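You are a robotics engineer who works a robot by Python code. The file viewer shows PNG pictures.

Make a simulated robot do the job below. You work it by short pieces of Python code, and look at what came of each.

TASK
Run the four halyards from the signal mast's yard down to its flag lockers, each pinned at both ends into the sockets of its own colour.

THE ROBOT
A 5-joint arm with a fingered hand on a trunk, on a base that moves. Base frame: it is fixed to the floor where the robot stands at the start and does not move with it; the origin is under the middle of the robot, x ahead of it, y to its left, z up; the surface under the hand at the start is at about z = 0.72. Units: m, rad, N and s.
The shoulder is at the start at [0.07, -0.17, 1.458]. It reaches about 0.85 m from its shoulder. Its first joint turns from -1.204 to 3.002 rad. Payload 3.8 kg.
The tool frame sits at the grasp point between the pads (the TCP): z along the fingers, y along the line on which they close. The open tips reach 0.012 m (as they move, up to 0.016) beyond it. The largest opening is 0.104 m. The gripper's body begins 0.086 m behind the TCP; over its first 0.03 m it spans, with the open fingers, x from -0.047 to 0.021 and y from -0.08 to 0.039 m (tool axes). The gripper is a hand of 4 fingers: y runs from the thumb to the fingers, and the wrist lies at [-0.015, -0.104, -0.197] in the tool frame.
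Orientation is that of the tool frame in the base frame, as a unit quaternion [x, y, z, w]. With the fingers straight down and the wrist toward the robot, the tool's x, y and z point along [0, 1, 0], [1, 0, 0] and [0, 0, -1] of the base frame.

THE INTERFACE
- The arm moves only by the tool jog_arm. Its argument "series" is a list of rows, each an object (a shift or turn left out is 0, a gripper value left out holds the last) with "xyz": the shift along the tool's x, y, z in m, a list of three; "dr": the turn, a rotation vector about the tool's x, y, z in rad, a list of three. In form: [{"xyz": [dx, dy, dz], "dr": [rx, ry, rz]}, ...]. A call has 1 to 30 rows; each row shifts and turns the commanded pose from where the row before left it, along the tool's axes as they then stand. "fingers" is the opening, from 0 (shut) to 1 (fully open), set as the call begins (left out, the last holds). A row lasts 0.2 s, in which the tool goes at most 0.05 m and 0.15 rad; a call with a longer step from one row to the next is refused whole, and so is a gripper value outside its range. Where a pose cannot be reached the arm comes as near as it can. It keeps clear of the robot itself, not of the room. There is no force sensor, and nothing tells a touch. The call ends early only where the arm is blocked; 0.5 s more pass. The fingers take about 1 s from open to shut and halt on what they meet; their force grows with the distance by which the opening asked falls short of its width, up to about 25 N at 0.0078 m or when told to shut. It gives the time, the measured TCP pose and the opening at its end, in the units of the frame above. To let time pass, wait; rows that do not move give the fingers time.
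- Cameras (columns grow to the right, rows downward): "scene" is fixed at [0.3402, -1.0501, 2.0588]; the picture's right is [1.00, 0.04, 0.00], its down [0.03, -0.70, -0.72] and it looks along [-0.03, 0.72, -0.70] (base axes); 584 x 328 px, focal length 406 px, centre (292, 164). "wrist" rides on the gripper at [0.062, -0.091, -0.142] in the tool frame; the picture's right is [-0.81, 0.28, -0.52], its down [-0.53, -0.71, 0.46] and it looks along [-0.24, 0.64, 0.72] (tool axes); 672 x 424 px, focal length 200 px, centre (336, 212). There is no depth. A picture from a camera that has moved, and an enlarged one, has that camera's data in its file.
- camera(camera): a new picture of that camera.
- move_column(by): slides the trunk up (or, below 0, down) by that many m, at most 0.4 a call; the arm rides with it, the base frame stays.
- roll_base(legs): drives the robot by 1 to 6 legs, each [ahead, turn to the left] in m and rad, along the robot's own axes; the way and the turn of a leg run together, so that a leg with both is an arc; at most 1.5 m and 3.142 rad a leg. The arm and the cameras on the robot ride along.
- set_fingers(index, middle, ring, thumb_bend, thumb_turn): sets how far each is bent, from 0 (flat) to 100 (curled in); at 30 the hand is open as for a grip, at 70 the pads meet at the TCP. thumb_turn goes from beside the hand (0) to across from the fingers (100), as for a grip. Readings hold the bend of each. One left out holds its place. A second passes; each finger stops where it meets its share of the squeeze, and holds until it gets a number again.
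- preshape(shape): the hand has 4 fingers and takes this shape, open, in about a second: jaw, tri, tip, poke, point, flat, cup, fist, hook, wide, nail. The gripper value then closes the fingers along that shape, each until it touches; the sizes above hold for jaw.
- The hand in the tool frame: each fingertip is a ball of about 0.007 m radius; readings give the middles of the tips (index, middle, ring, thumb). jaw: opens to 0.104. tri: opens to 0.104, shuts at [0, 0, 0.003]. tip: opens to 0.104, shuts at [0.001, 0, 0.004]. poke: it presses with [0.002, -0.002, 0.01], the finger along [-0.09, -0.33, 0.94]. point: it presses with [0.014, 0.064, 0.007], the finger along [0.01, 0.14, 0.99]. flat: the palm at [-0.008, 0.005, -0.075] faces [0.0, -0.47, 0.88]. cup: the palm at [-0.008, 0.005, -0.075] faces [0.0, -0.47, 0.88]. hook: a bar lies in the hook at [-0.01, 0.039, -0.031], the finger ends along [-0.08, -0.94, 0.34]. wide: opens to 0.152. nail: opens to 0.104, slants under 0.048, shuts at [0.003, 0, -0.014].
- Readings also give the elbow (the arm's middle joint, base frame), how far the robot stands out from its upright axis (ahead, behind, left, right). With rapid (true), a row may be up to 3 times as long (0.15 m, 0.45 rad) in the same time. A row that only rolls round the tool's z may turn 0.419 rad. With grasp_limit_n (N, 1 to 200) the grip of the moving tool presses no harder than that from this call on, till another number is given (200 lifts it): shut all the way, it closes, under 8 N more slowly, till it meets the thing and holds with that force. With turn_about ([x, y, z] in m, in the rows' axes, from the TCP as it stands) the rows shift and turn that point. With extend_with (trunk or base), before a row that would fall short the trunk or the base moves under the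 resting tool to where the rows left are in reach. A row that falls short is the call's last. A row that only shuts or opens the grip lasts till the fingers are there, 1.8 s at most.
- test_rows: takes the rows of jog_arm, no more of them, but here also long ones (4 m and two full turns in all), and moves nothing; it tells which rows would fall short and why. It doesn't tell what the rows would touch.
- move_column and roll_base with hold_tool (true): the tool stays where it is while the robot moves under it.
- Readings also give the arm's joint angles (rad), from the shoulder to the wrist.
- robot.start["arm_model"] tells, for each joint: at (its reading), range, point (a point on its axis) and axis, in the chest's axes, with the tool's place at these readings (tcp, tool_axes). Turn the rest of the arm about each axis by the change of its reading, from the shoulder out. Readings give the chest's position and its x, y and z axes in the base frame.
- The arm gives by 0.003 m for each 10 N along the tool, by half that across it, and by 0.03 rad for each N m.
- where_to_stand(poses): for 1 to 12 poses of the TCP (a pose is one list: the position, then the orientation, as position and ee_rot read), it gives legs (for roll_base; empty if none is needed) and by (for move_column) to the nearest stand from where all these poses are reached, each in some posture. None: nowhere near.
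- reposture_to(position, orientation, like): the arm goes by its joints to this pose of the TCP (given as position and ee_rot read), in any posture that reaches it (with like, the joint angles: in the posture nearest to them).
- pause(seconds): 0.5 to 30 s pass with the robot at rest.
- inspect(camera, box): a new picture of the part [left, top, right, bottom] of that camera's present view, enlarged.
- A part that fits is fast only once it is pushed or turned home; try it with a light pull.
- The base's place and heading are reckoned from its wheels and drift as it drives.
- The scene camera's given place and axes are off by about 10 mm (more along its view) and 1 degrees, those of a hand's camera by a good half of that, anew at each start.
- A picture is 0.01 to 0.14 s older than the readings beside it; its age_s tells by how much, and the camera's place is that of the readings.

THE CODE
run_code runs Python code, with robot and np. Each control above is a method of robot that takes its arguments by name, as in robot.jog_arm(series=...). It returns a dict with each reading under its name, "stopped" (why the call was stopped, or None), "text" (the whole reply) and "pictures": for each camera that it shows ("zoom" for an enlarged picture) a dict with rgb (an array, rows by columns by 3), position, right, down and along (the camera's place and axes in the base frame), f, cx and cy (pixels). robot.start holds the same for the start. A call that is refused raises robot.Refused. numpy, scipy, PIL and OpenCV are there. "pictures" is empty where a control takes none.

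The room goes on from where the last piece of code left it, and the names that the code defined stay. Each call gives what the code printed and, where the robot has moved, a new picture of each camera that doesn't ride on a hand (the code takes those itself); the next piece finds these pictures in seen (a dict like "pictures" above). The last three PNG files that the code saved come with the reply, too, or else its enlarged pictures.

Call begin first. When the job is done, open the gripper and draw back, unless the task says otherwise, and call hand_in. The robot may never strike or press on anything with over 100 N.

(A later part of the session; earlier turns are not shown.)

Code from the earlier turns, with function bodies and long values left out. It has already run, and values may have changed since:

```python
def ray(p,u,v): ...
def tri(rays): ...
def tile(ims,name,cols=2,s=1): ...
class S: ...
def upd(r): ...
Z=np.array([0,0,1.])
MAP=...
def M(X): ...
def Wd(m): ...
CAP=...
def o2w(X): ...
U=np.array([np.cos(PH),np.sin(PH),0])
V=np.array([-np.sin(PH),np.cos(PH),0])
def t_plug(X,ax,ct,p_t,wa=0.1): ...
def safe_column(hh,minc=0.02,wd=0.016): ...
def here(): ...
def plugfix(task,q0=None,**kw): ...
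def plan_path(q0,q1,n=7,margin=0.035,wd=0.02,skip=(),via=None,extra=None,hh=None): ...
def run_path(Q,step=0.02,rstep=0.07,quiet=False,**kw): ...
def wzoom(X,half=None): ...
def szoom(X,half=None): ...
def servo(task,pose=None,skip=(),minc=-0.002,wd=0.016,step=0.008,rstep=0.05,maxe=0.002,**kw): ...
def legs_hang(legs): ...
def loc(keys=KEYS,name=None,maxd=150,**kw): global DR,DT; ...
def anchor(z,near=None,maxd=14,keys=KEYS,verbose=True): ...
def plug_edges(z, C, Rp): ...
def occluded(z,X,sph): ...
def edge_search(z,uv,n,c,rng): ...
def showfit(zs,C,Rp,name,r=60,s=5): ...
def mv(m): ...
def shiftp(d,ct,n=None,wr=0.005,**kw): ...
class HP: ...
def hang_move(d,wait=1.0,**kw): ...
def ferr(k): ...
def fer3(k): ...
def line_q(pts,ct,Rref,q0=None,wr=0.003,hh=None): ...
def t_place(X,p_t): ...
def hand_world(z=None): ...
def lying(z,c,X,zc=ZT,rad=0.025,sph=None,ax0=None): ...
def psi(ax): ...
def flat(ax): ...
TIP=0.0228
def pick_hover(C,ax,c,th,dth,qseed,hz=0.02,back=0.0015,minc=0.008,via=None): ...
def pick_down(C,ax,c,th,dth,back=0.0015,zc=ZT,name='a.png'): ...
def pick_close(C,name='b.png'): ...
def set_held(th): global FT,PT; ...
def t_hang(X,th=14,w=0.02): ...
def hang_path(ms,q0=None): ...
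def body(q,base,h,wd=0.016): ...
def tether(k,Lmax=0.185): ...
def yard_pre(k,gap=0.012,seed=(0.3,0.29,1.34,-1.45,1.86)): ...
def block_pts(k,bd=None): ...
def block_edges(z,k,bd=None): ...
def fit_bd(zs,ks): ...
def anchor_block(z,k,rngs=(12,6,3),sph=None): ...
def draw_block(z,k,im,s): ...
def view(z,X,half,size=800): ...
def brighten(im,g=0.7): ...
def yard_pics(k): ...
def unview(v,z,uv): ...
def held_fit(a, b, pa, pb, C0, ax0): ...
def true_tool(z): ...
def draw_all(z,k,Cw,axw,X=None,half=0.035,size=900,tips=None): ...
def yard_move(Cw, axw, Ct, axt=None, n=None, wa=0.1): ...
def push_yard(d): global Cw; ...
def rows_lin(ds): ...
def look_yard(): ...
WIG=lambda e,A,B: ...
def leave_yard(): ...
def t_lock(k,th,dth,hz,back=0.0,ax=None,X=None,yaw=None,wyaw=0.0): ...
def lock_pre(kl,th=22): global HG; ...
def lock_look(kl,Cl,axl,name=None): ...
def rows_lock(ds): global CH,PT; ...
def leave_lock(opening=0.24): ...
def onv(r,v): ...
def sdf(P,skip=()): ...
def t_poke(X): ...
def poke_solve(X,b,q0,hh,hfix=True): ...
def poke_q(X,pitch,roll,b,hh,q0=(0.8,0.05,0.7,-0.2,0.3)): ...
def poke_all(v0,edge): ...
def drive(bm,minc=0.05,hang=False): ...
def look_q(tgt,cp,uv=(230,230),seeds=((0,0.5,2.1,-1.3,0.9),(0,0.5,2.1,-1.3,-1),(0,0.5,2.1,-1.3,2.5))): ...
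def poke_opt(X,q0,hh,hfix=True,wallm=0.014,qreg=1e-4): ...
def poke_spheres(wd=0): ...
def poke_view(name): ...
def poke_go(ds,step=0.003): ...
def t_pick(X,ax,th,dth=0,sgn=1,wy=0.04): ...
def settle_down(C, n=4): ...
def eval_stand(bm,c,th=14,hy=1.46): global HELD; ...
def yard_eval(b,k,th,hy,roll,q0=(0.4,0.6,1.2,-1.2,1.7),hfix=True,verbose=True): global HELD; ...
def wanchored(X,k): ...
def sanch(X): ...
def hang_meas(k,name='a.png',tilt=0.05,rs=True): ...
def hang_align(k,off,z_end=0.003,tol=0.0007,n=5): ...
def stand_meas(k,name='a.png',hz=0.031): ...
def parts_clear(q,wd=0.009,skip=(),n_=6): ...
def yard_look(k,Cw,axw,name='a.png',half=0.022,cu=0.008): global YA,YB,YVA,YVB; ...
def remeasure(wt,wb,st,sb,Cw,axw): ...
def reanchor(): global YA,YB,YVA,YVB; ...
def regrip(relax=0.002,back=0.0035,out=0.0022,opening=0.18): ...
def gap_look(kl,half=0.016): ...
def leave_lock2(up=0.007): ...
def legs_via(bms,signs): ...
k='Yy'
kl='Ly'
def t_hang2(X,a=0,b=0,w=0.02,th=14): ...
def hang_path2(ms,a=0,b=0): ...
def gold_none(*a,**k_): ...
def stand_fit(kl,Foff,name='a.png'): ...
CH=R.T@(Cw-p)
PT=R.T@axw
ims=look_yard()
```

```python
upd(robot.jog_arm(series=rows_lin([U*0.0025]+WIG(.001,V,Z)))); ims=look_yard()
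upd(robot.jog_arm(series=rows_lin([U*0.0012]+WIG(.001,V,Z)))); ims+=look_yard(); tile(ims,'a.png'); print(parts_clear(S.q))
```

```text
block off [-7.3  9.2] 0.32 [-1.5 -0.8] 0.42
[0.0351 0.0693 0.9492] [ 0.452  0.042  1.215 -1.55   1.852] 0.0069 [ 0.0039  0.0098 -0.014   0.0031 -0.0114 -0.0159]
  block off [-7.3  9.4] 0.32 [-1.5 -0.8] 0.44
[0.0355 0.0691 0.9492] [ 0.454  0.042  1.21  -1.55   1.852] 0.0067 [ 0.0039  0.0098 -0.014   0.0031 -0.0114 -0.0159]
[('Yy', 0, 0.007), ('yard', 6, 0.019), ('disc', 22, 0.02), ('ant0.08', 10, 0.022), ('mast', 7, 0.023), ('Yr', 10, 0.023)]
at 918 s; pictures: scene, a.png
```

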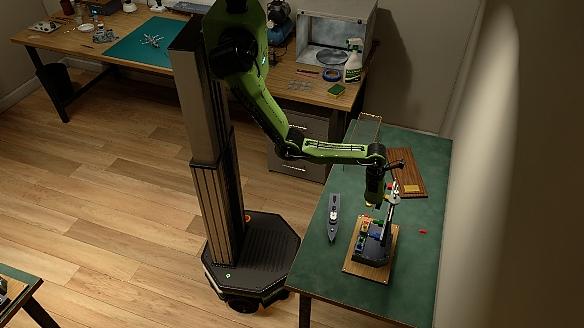

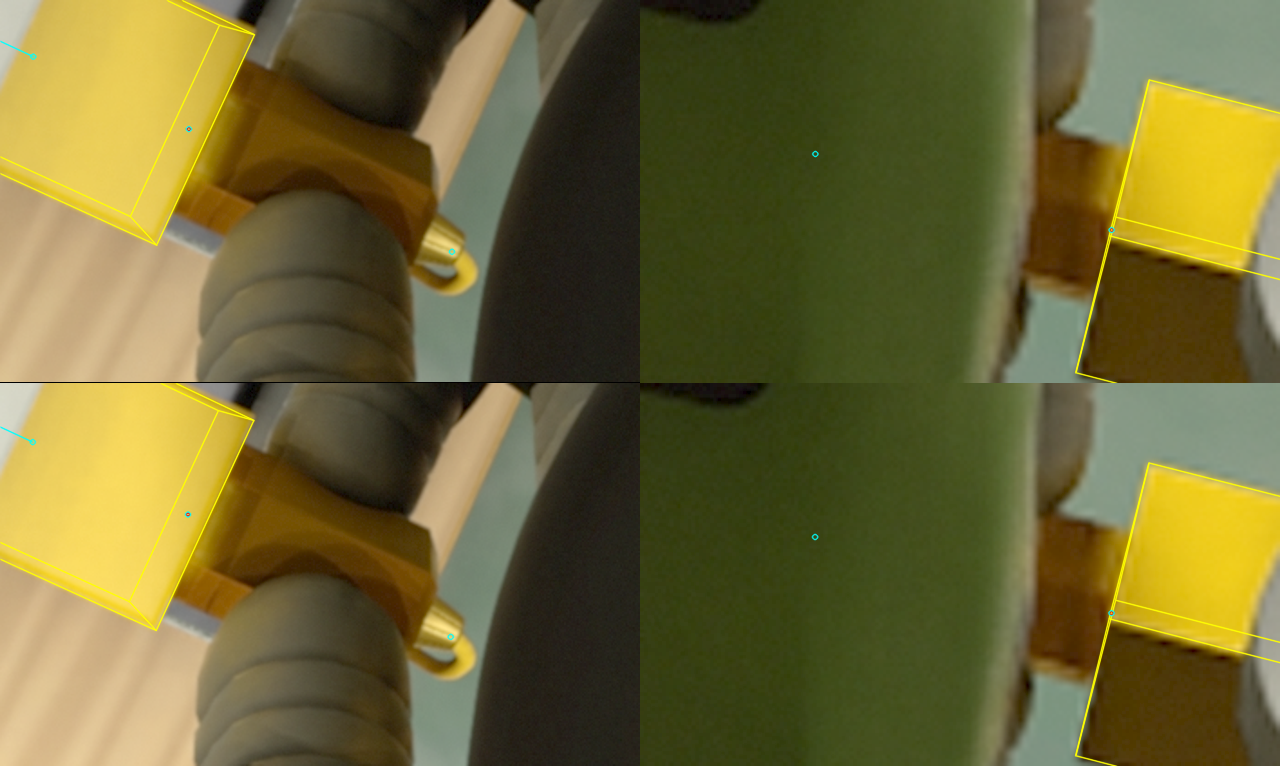

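```python
upd(robot.jog_arm(series=rows_lin([-U*0.002]*2))); ims=look_yard()
upd(robot.jog_arm(series=[{}]*3,fingers=0.2)); HELD=False; ims+=look_yard(); tile(ims,'a.png')
def leave_check():
    p,R=here(); wv=R[:,2]-U*(R[:,2]@U); wv/=np.linalg.norm(wv); q=S.q.copy(); X=p+R@CH; ax0=R@PT
    for d in [-wv*0.006,-wv*0.007-U*0.002,-wv*0.008-U*0.006,-wv*0.005-U*0.012,-U*0.02,-U*0.02]:
        X=X+d; q,_,e=plugfix(t_plug(X,ax0,CH,PT),q,qreg=1e-5); print(q,round(e,4),parts_clear(q,wd=0.021,n_=4))
leave_check()
```

```text
block off [-6.9  9.1] 0.34 [-1.5 -0.8] 0.45
[0.0348 0.0692 0.9494] [ 0.447  0.042  1.223 -1.553  1.852] 0.0066 [ 0.0039  0.0098 -0.014   0.0031 -0.0114 -0.0159]
  block off [0.4 7.8] 0.35 [-1.4 -0.4] 0.45
[0.0379 0.0708 0.9535] [ 0.452  0.042  1.225 -1.553  1.848] 0.0213 [ 0.002   0.0179 -0.0146  0.0027 -0.0177 -0.0154]
[ 0.4509  0.0476  1.2438 -1.5717  1.8455] 0.0 [('Yy', 0, 0.005), ('disc', 22, 0.016), ('yard', 5, 0.016), ('ant0.08', 9, 0.019)]
[ 0.4435  0.0539  1.2756 -1.5971  1.843 ] 0.0 [('Yy', 0, 0.009), ('disc', 22, 0.018), ('yard', 5, 0.018), ('ant0.08', 10, 0.021)]
[ 0.4238  0.0607  1.3297 -1.6327  1.841 ] 0.0 [('Yy', 0, 0.017), ('disc', 7, 0.021), ('yard', 4, 0.024), ('ant0.08', 10, 0.027)]
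[ 0.3864  0.0637  1.4027 -1.6689  1.8419] 0.0 [('Yy', 0, 0.029), ('disc', 7, 0.032), ('yard', 4, 0.036), ('mast', 4, 0.039)]
[ 0.3257  0.0602  1.4951 -1.7002  1.8467] 0.0 [('plugYg', 4, 0.046), ('Yy', 0, 0.047), ('cordg', 4, 0.049), ('disc', 7, 0.051)]
[ 0.2666  0.0564  1.581  -1.7266  1.8513] 0.0 [('plugYg', 4, 0.056), ('cordg', 4, 0.059), ('Yy', 0, 0.066), ('disc', 7, 0.071)]
at 921 s; pictures: scene, a.png
```

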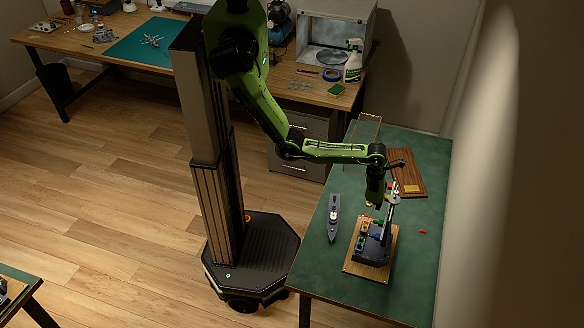

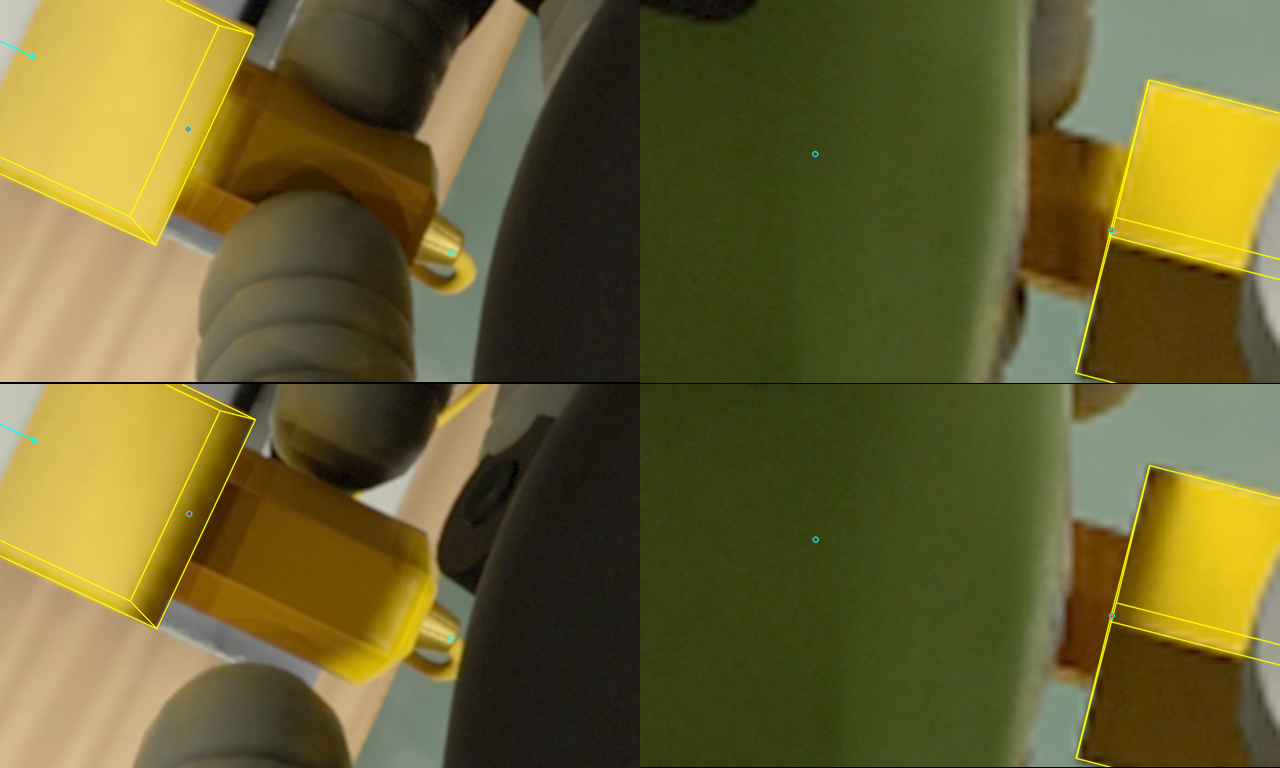

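```python
leave_yard()
CAP['plugYy']=([0.022,0.06,0.9595],[0.04,0.06,0.9595],0.007)
a=wzoom(MAP['Ly']+Z*0.02); b=szoom(MAP['Ly']+Z*0.02,20); c=szoom(MAP['Yy']-U*0.008,16)
tile([brighten(x['rgb'],0.7) for x in (a,b,c)],'a.png',cols=2,s=1.2)
```

```text
at 922 s; pictures: scene, a.png
```

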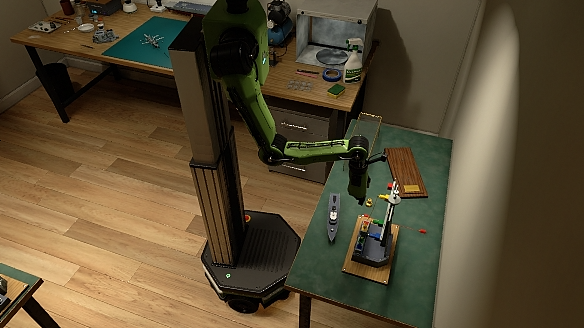

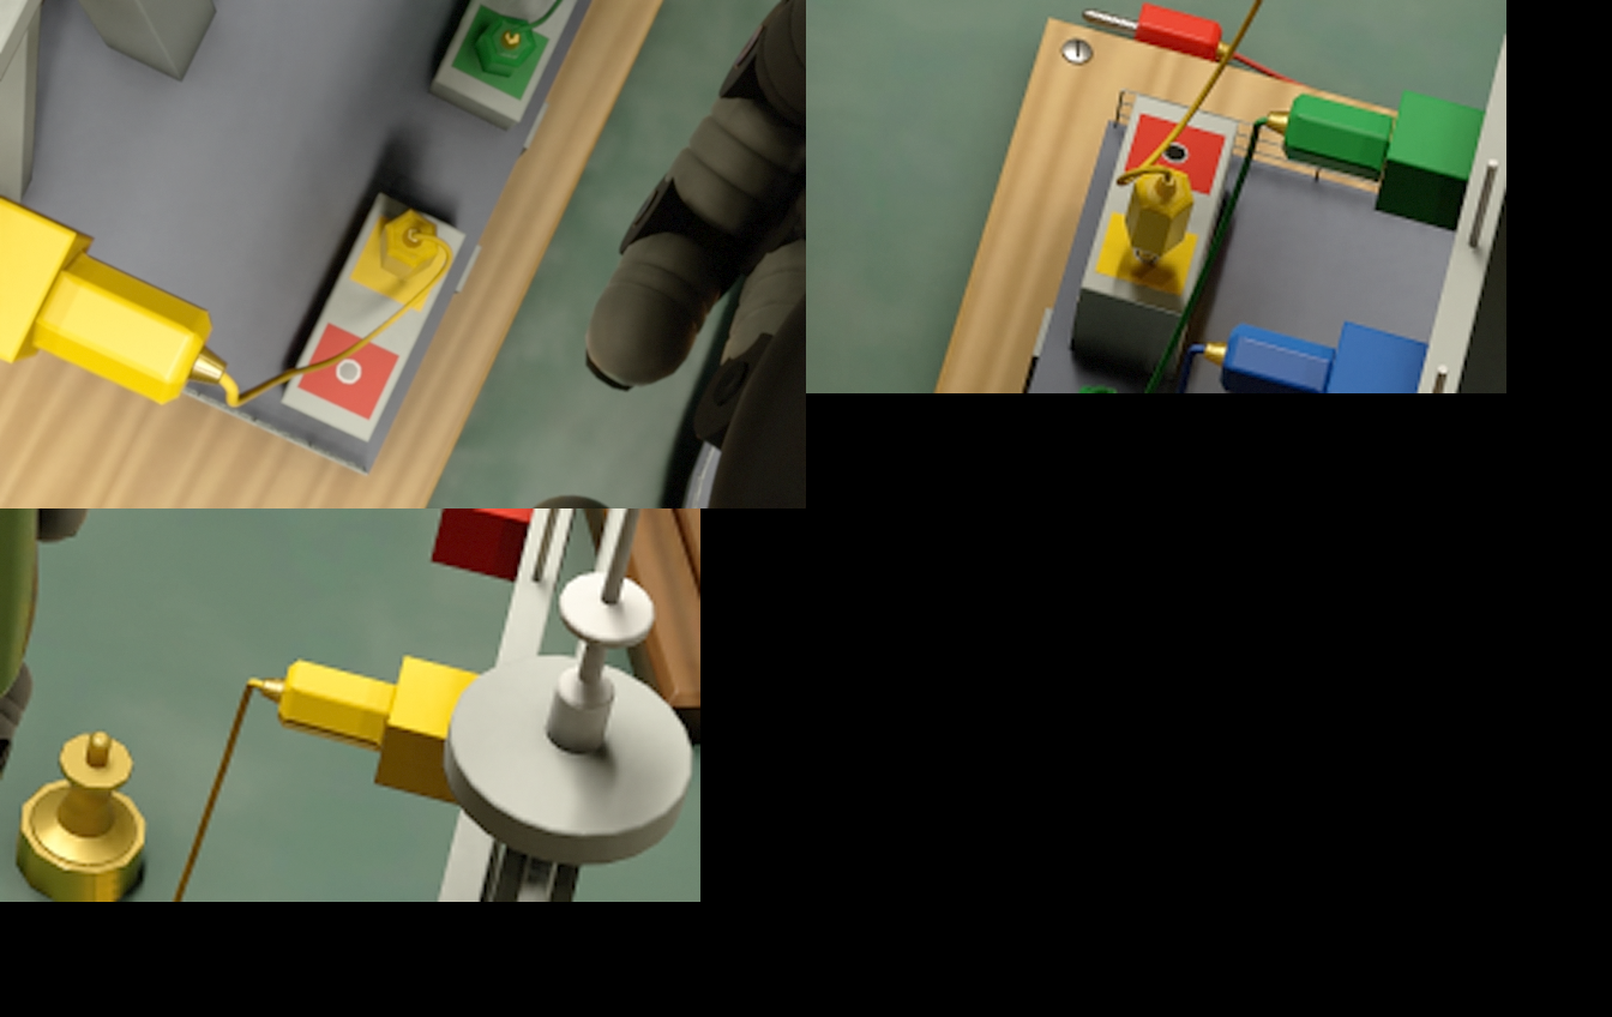

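```python
def cord3(a,b,wp,sp,ref,lim=0.002):
    spd=np.concatenate([np.linspace(x,y,12,endpoint=False) for x,y in zip(sp[:-1],sp[1:])])
    for w_ in wp:
        res=[tri([ray(a,*w_),ray(b,*s_)]) for s_ in spd]; e=np.array([r_[1][0] for r_ in res])
        idx=[i for i in range(len(e)) if (i==0 or e[i]<=e[i-1]) and (i==len(e)-1 or e[i]<=e[i+1])]
        print(np.round(w_,0),[(i,((M(res[i][0])-M(ref))*1000).round(0).tolist(),round(float(e[i])*1000,1)) for i in idx if e[i]<lim])
FREE=['Lr']
a2=anchor(a,keys=['Lr'],verbose=True,maxd=25); b['cx']+=0.7*b['f']/4837; b2=anchor(b,MAP['Ly'],verbose=True,maxd=2.5,keys=['Lr'])
wp=np.array([(413,236),(425,233),(440,243),(448,255),(440,275),(420,297),(390,323),(350,352),(320,366),(300,374)])/1.2
sp=np.array([(1166,180),(1160,170),(1135,173),(1119,181),(1128,179),(1150,163),(1175,130),(1210,80),(1255,5)])/1.2-[672,0]
cord3(a2,b2,wp,sp,MAP['Ly'])
```

```text
anchor [] []
  anchor [] []
[344. 197.] [(0, [2.0, -4.0, 32.0], 1.0), (81, [4.0, -3.0, 63.0], 0.0)]
[354. 194.] [(1, [0.0, -6.0, 35.0], 0.0), (75, [2.0, -5.0, 56.0], 0.1)]
[367. 202.] [(18, [-4.0, -5.0, 35.0], 0.0), (61, [-3.0, -5.0, 39.0], 0.0)]
[373. 212.] [(25, [-7.0, -4.0, 31.0], 0.1), (50, [-7.0, -4.0, 30.0], 0.1)]
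[367. 229.] [(28, [-8.0, 1.0, 24.0], 0.0), (49, [-8.0, 1.0, 23.0], 0.1)]
[350. 248.] [(22, [-6.0, 7.0, 18.0], 0.1), (55, [-6.0, 7.0, 19.0], 0.0)]
[325. 269.] [(13, [-3.0, 16.0, 10.0], 0.0), (68, [-2.0, 16.0, 21.0], 0.0)]
[292. 293.] [(0, [0.0, 27.0, -7.0], 1.6), (84, [4.0, 26.0, 34.0], 0.1)]
[267. 305.] [(95, [9.0, 30.0, 55.0], 0.1)]
[250. 312.] [(95, [11.0, 34.0, 51.0], 1.6)]
at 922 s; pictures: none, as the robot has not moved
```

```python
CAP['cordy']=([0.019,0.06,0.955],[0.009,0.06,0.85],0.003)
ql,qa,hh=lock_pre(kl)
Q,c=plan_path(S.q,qa,wd=0.028); print(c); assert c[0]>0.028
run_path(Q,fingers=0.28)
obs=loc(['Lr','Yr','Ly'],'b.png')
safe_column(hh,wd=0.028); print(S.h,S.w,M(o2w(S.p)))
Fo=stand_fit(kl,[1.7,-5.5,32.8])
```

```text
[-0.0594  0.0221  1.3614 -0.0326 -1.293 ] 1.3393739189504605 8.9547093061781e-06
[-0.2617 -0.0031  1.6015 -0.0612 -1.3277] 5.006610428534666e-06 (0.0303, 'boatmast', 22) (0.0568, 'cordy', 2)
(0.0329, 'cordy', 4)
at [-0.052   0.0233  0.9466] q err [-0.0023  0.0001 -0.0015  0.0072  0.0027] h 1.4609 w 0.0285
too few
1.34 0.0285 [-0.0514  0.0225  0.8259]
  gold None None
tip off mm [-0.1334  1.5807 -2.1079] tilt [-0.039  0.159] cost 0.249 anch None 0
ferrule [ 1.232  -3.9703 32.4221]
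at 936 s; pictures: scene, b.png, a.png
```

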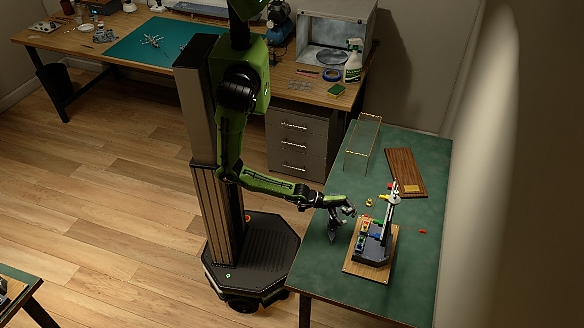

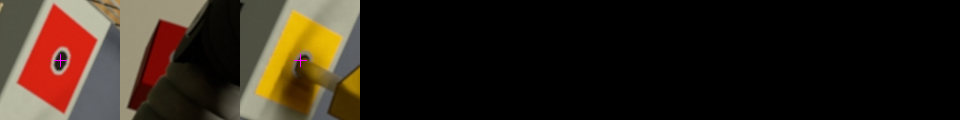

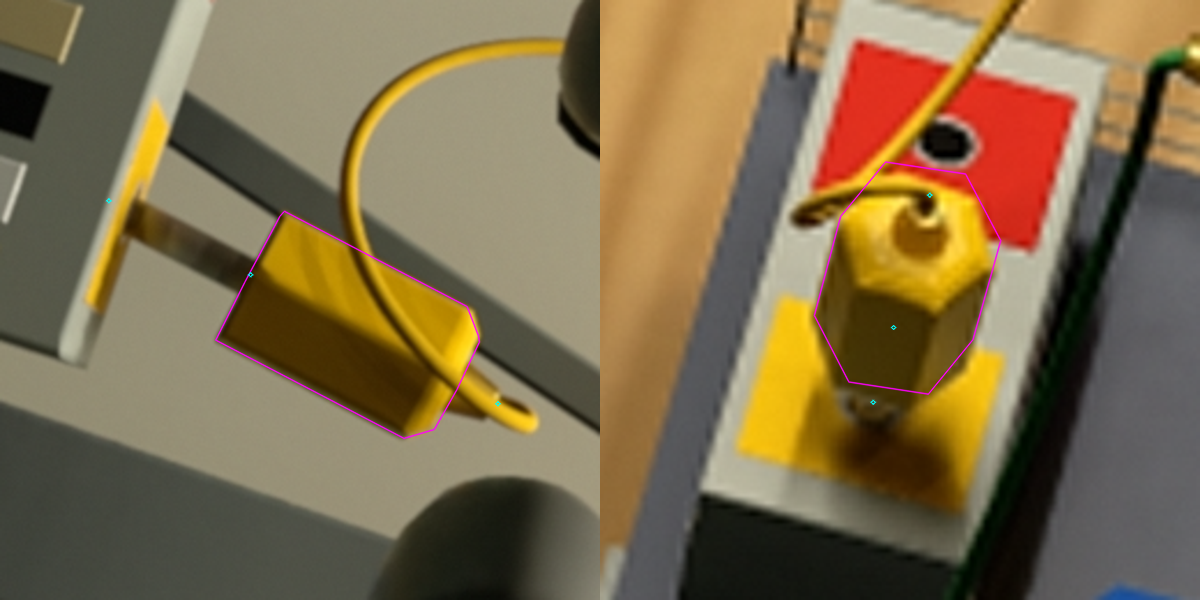

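```python
F=MAP[kl]+mv([0.0015,-0.0053,0.0326]); tip=MAP[kl]-Z*0.002; axl=(tip-F)/np.linalg.norm(tip-F); Cl=tip-axl*TIP; Xp=Cl-axl*0.004
print((M(Xp)-M(MAP[kl]))*1000)
for bk in (0.026,0.013,0):
    q,_,e=plugfix(t_lock(kl,22,4,0,back=bk,X=Xp+Z*0.002)); print(q,round(e,5),parts_clear(q,wd=0.028,n_=4))
servo(t_lock(kl,22,4,0,back=.026,X=Xp+Z*.002),wd=.028)
ims=lock_look(kl,Cl,axl)
servo(t_lock(kl,22,4,0,back=.013,X=Xp+Z*.002),wd=.028,step=0.002); upd(robot.pause(seconds=1))
ims+=lock_look(kl,Cl,axl); tile(ims,'a.png')
```

```text
[ 1.1474 -4.0542 24.4667]
[-0.1246 -0.0036  1.4528 -0.0548 -1.3235] 0.0 [('cordy', 18, 0.009), ('lockL', 2, 0.019), ('boatmast', 23, 0.031), ('railL', 3, 0.034)]
[-0.0948  0.0146  1.4237 -0.0555 -1.3046] 0.0 [('cordy', 18, -0.002), ('lockL', 2, 0.019), ('plugLg', 10, 0.028), ('lockR', 10, 0.029)]
[-0.0647  0.0318  1.3928 -0.0549 -1.2865] 0.0 [('cordy', 18, -0.003), ('plugLg', 10, 0.016), ('lockL', 0, 0.019), ('lockR', 10, 0.022)]
pinch [-22.6511   9.3314  26.7993] 0.0285 [ 0.0017  0.0217 -0.0151  0.0018 -0.0216 -0.0154]
Traceback (most recent call last):
  File "code189", line 7, in <module>
    servo(t_lock(kl,22,4,0,back=.013,X=Xp+Z*.002),wd=.028,step=0.002); upd(robot.pause(seconds=1))
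    ~~~~~^^^^^^^^^^^^^^^^^^^^^^^^^^^^^^^^^^^^^^^^^^^^^^^^^^^^^^^^^^^^
  File "code25", line 12, in servo
    assert e<maxe and c[0]>minc,(e,c,q)
           ^^^^^^^^^^^^^^^^^^^^
AssertionError: (8.965906430118843e-08, (-0.002, 'cordy', 18), array([-0.0967,  0.0124,  1.4252, -0.0529, -1.3093]))
at 937 s; pictures: scene, 1370_zoom.png, 1371_zoom.png
```

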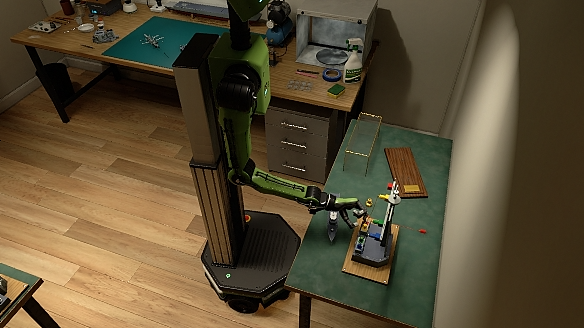

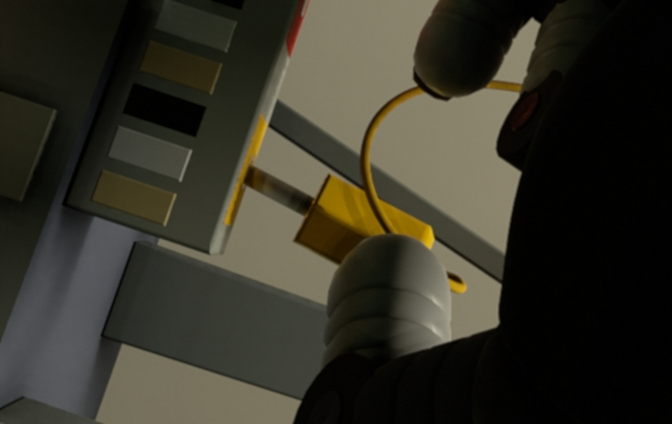

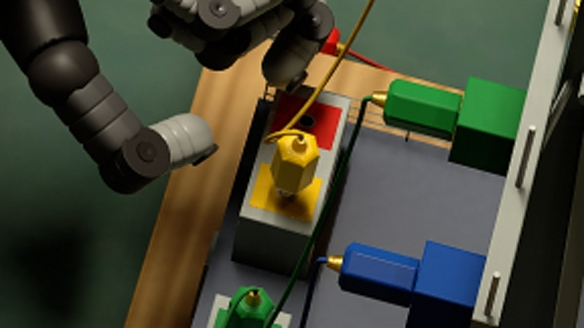

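```python
servo(t_lock(kl,22,4,0,back=.013,X=Xp+Z*.002),wd=.028,step=0.002,skip=('cordy',)); upd(robot.pause(seconds=1))
ims=lock_look(kl,Cl,axl)
servo(t_lock(kl,22,4,0,back=.006,X=Xp+Z*.002),wd=.028,step=0.0015,skip=('cordy',)); upd(robot.pause(seconds=1))
ims+=lock_look(kl,Cl,axl); tile(ims,'a.png')
```

```text
pinch [-11.5266   2.592   26.5747] 0.0285 [ 0.0017  0.0217 -0.0151  0.0018 -0.0216 -0.0154]
pinch [-3.2644 -0.3701 27.7076] 0.0285 [ 0.0017  0.0217 -0.0151  0.0018 -0.0216 -0.0154]
at 943 s; pictures: scene, a.png
```

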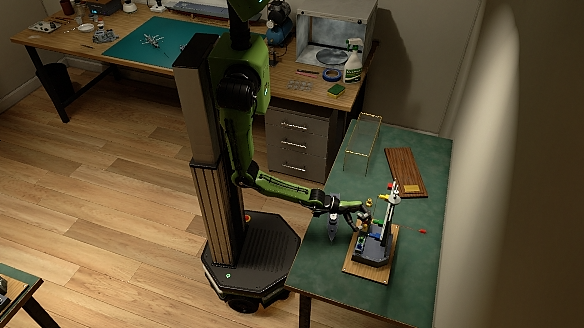

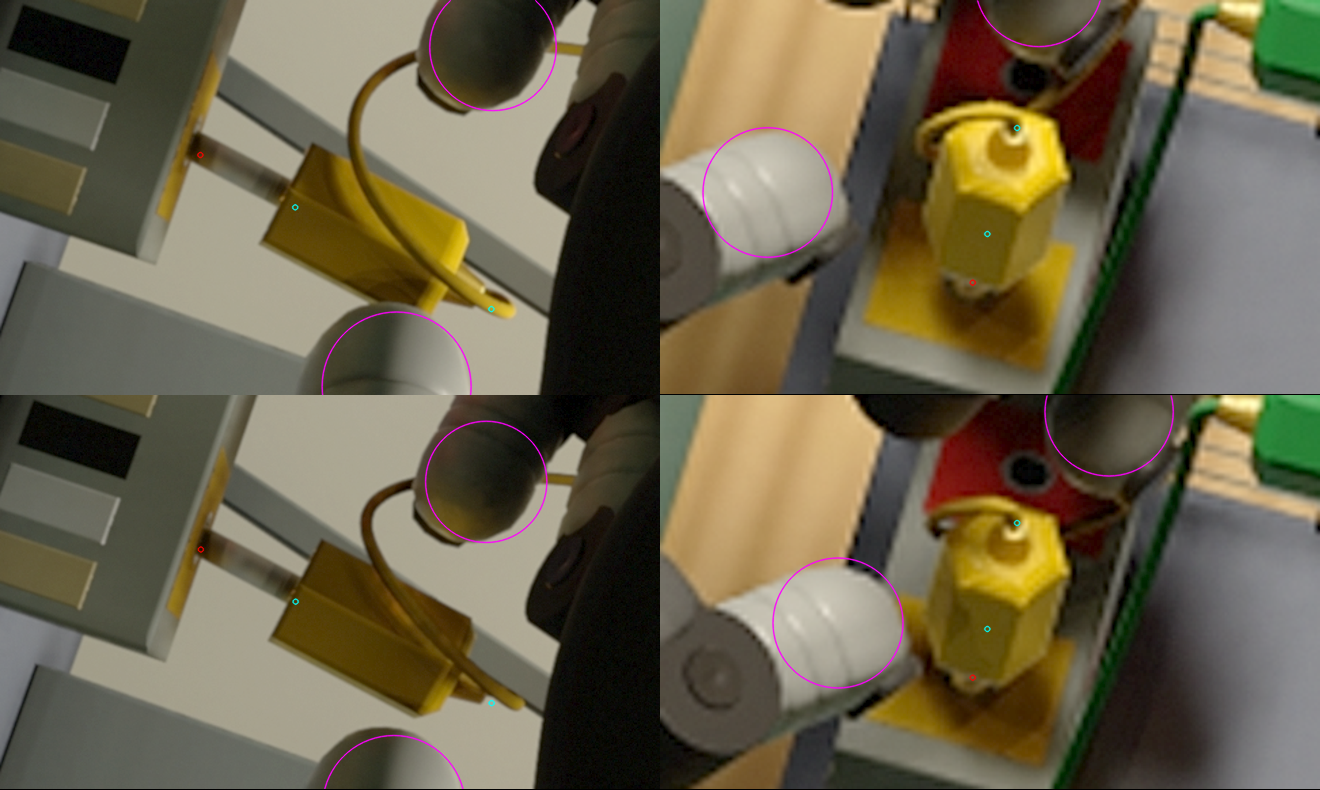

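```python
upd(robot.jog_arm(series=rows_lock([mv([0.0043,-0.003,-0.0015])/3]*3)))
ims=lock_look(kl,Cl,axl)
upd(robot.jog_arm(series=[{}]*2,fingers=0.2,grasp_limit_n=6))
ims+=lock_look(kl,Cl,axl); tile(ims,'a.png')
```

```text
pinch [-0.0034 -3.0872 26.564 ] 0.0285 [ 0.0017  0.0217 -0.0151  0.0018 -0.0216 -0.0154]
pinch [ 0.5796 -4.2042 25.2389] 0.0196 [ 0.0028  0.0169 -0.0123  0.0027 -0.0182 -0.0154]
at 946 s; pictures: scene, a.png
```

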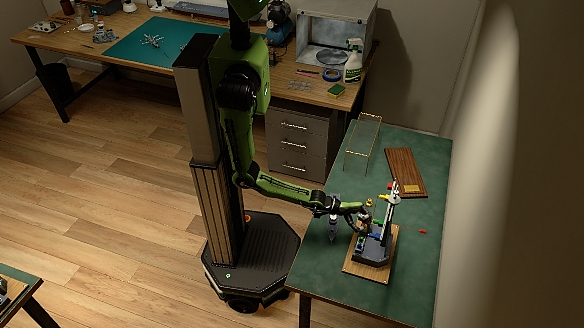

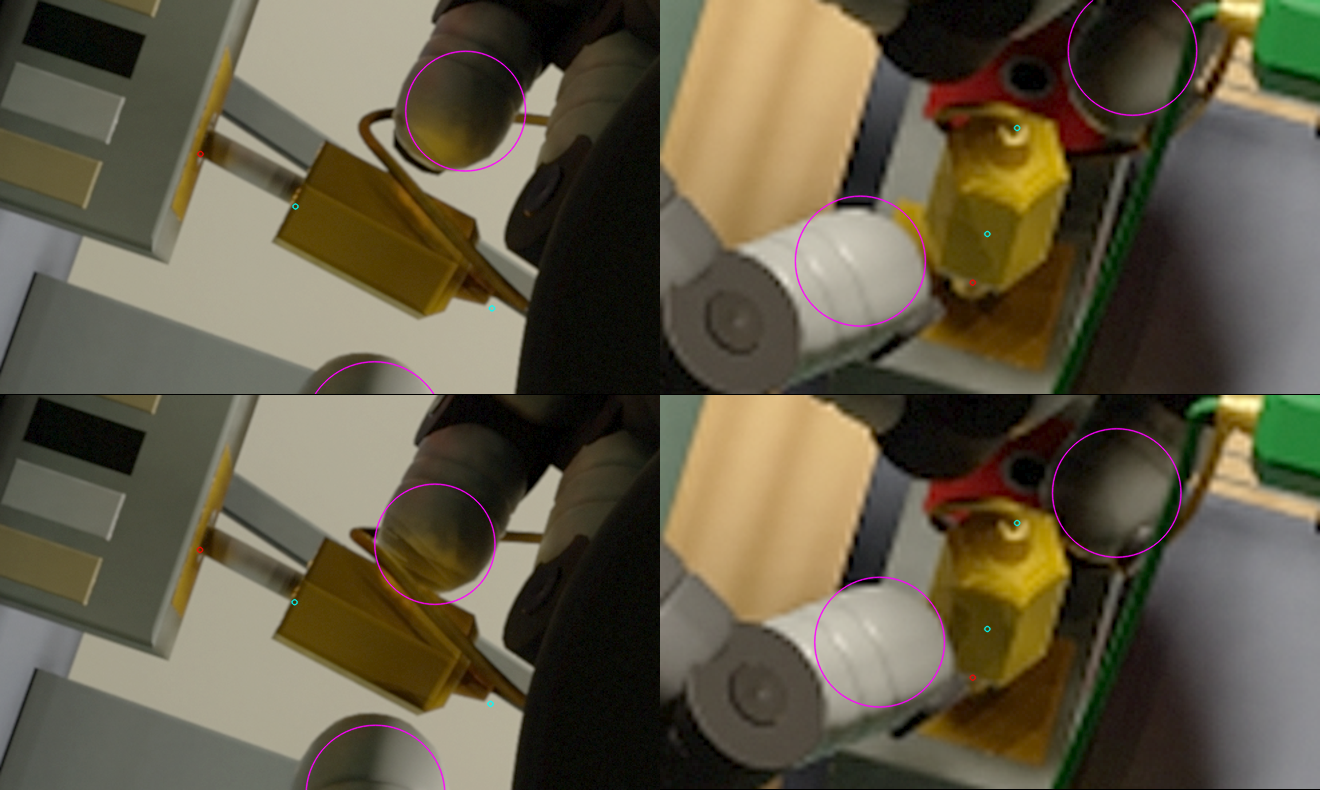

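```python
upd(robot.jog_arm(series=[{}]*3,fingers=0.0,grasp_limit_n=6))
ims=lock_look(kl,Cl,axl)
upd(robot.jog_arm(series=rows_lock([mv([-0.0005,0.002,0.0])]*2)))
axl=-Z; Cl=MAP[kl]+Z*(TIP-0.002)
ims+=lock_look(kl,Cl,axl); tile(ims,'a.png')
```

```text
pinch [-0.8401 -4.7018 24.8997] 0.0091 [ 0.0037  0.0098 -0.0141  0.0037 -0.0139 -0.015 ]
pinch [-0.9643 -1.952  23.2308] 0.0079 [ 0.0035  0.0093 -0.0147  0.0037 -0.0139 -0.015 ]
at 948 s; pictures: scene, a.png
```

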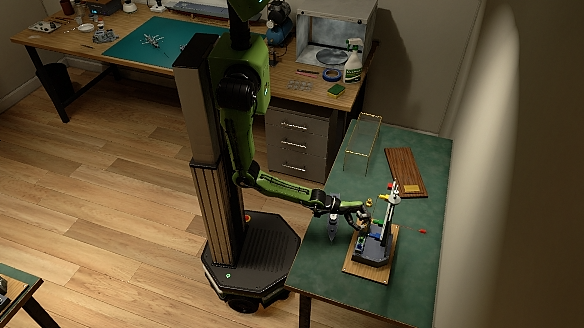

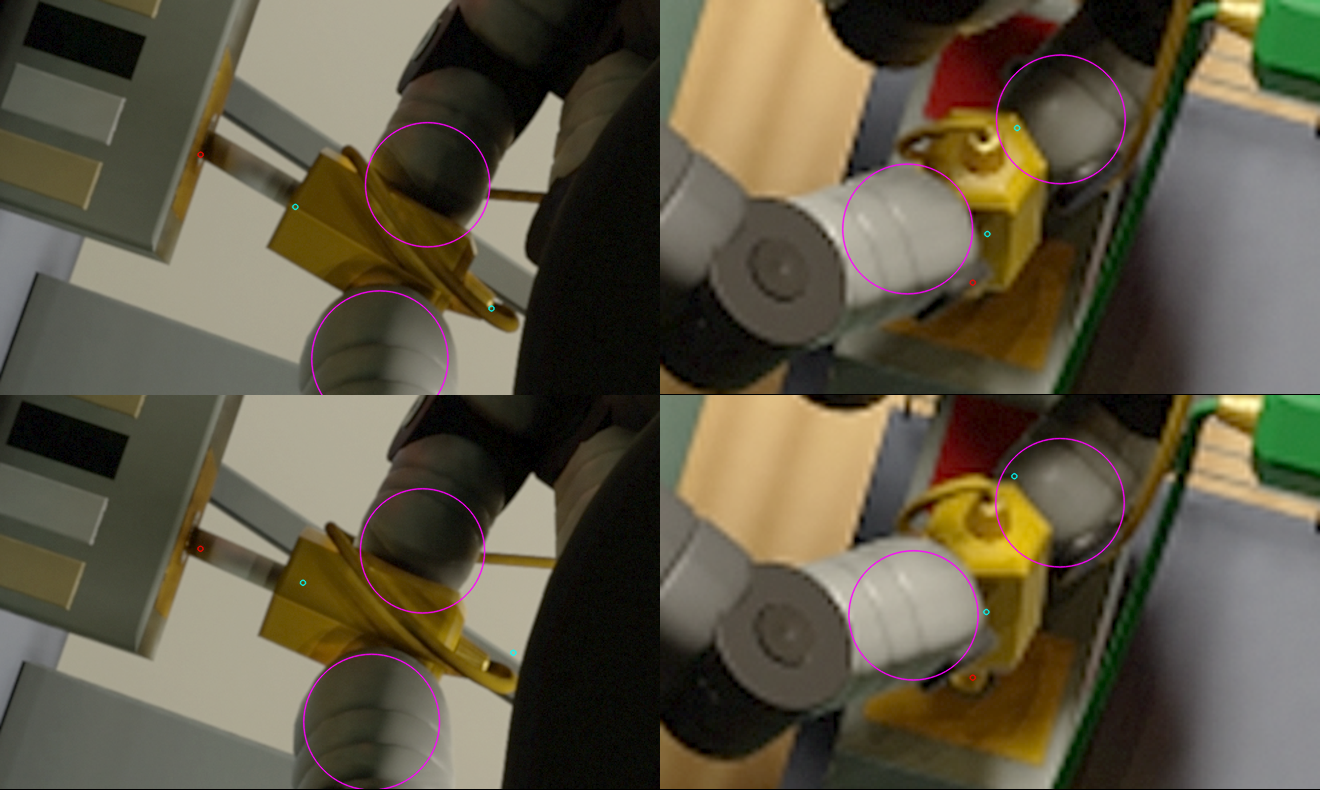

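```python
upd(robot.jog_arm(series=rows_lock([mv([0.0014,0.002,0.0])])))
ims=lock_look(kl,Cl,axl)
upd(robot.jog_arm(series=[{}]*3,fingers=0.0,grasp_limit_n=200))
ims+=lock_look(kl,MAP[kl]+Z*(TIP-0.003),axl); tile(ims,'a.png')
```

```text
pinch [ 0.7978  1.972  24.0441] 0.008 [ 0.0035  0.0093 -0.0147  0.0016 -0.014  -0.0146]
pinch [ 0.7851  1.8813 23.2693] 0.0056 [ 0.004   0.0081 -0.0142  0.0023 -0.0137 -0.0147]
at 949 s; pictures: scene, a.png
```

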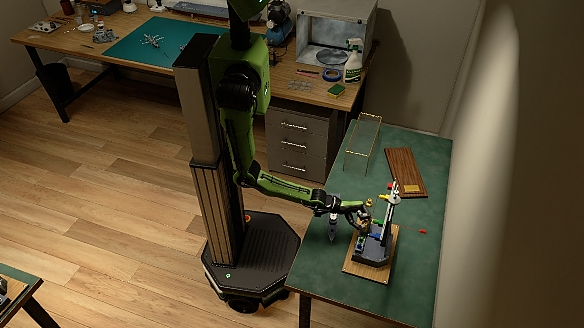

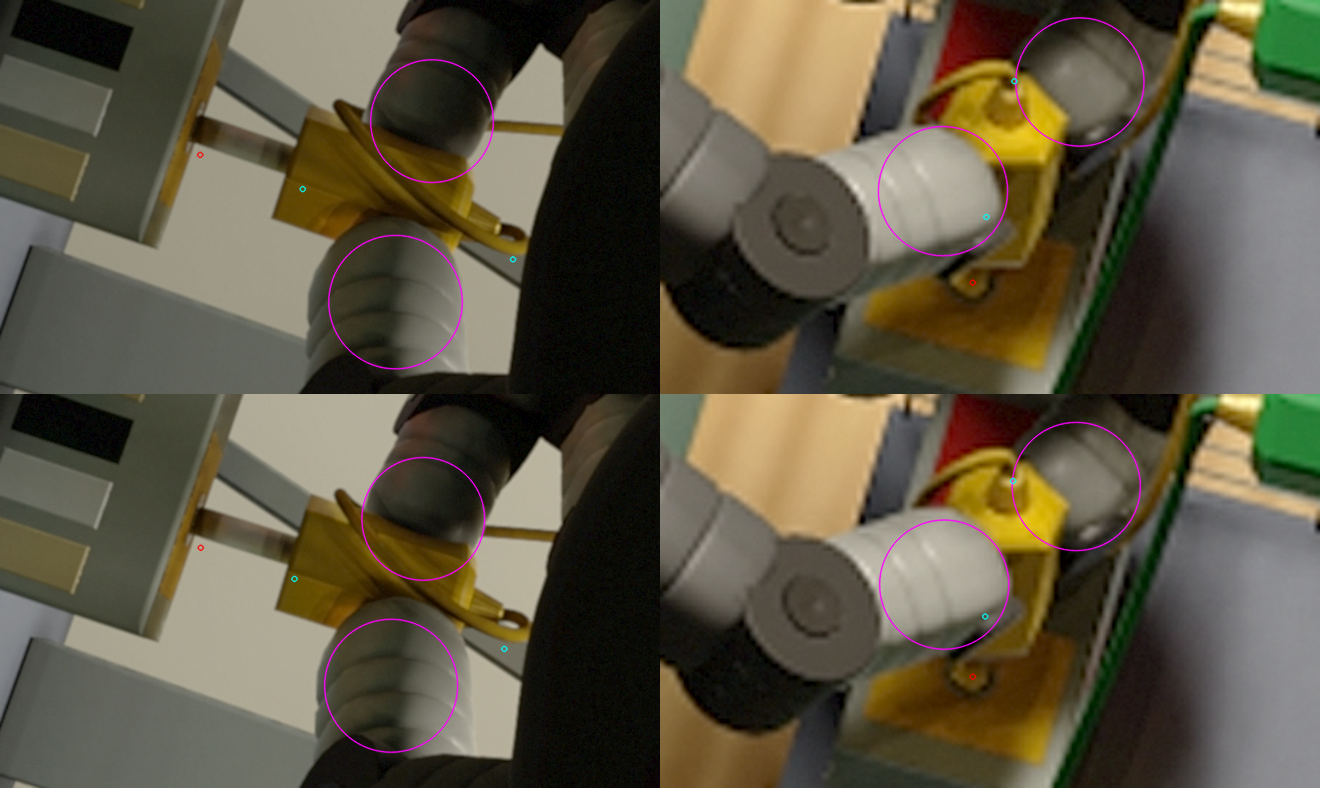

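```python
p,R=here(); wv=flat(R[:,2])
upd(robot.jog_arm(series=rows_lock([-Z*0.007/3]*3)))
ims=lock_look(kl,MAP[kl]+Z*0.009,axl)
upd(robot.jog_arm(series=rows_lock([-Z*0.002-wv*0.0003]*3+WIG(0.001,U,V))))
ims+=lock_look(kl,MAP[kl]+Z*0.009,axl); tile(ims,'a.png')
```

```text
pinch [-0.3936  1.75   19.3747] 0.0056 [ 0.004   0.0081 -0.0142  0.0024 -0.0119 -0.0158]
pinch [-0.1786  1.6505 12.077 ] 0.0056 [ 0.004   0.0081 -0.0142  0.0017 -0.0118 -0.0158]
at 953 s; pictures: scene, a.png
```

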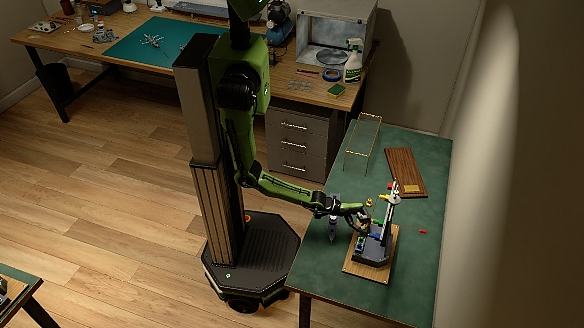

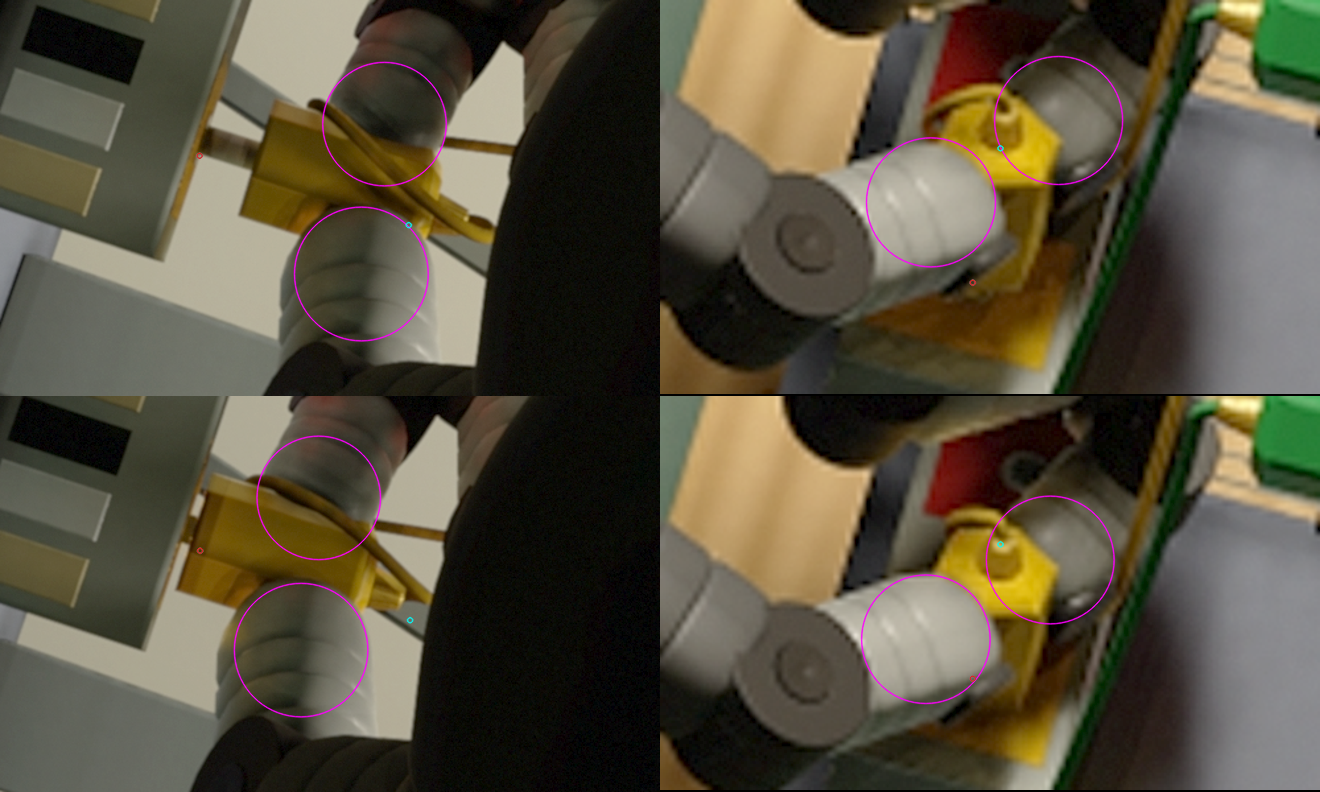

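```python
upd(robot.jog_arm(series=rows_lock([-Z*0.003]+WIG(0.001,U,V)))); ims=[gap_look(kl)]; print(M(o2w(S.p)))
upd(robot.jog_arm(series=rows_lock([-Z*0.002]+WIG(0.001,U,V)))); ims.append(gap_look(kl)); print(M(o2w(S.p)))
ims+=lock_look(kl,MAP[kl]+Z*0.009,axl); tile(ims,'a.png')
```

```text
[0.014  0.0258 0.8032]
[0.0138 0.026  0.8027]
pinch [ 1.3731  1.1695 11.2676] 0.0056 [ 0.004   0.0081 -0.0142  0.0017 -0.0118 -0.0158]
at 957 s; pictures: scene, a.png
```

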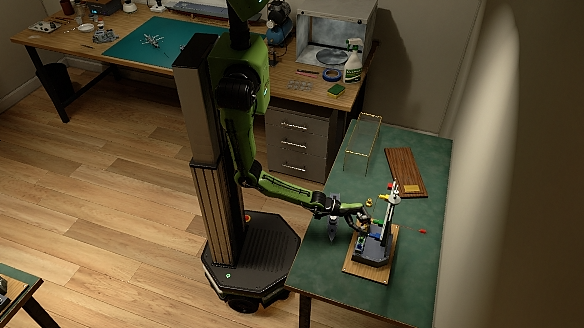

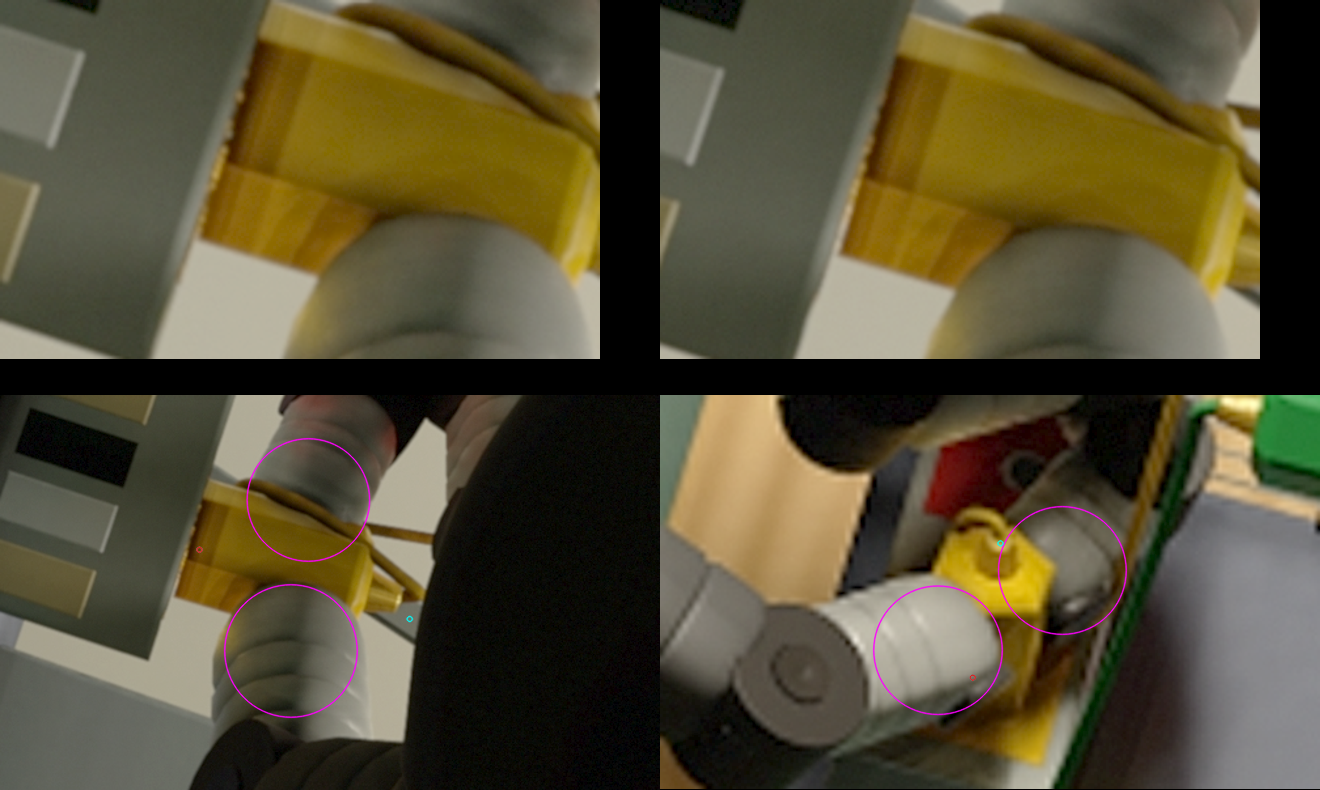

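```python
upd(robot.jog_arm(series=rows_lock([Z*0.0025]*2))); print(M(o2w(S.p)))
upd(robot.jog_arm(series=[{}]*3,fingers=0.26)); ims=lock_look(kl,MAP[kl]+Z*0.009,axl); print(parts_clear(S.q,wd=0.027,n_=4))
p,R=here(); yv=flat(R[:,1])
upd(robot.jog_arm(series=rows_lock([Z*0.004+yv*0.001]*3))); upd(robot.pause(seconds=1)); ims+=lock_look(kl,MAP[kl]+Z*0.009,axl); tile(ims,'a.png')
```

```text
[0.0137 0.0259 0.8035]
pinch [ 0.5147  3.5151 12.4773] 0.0278 [ 0.002   0.0209 -0.0137  0.0024 -0.0214 -0.0149]
[('cordy', 18, -0.002), ('lockL', 0, 0.005), ('lockR', 10, 0.012), ('plugLg', 10, 0.019)]
pinch [ 3.4937  4.7302 24.6876] 0.0278 [ 0.002   0.0209 -0.0137  0.0024 -0.0214 -0.0149]
at 961 s; pictures: scene, a.png
```

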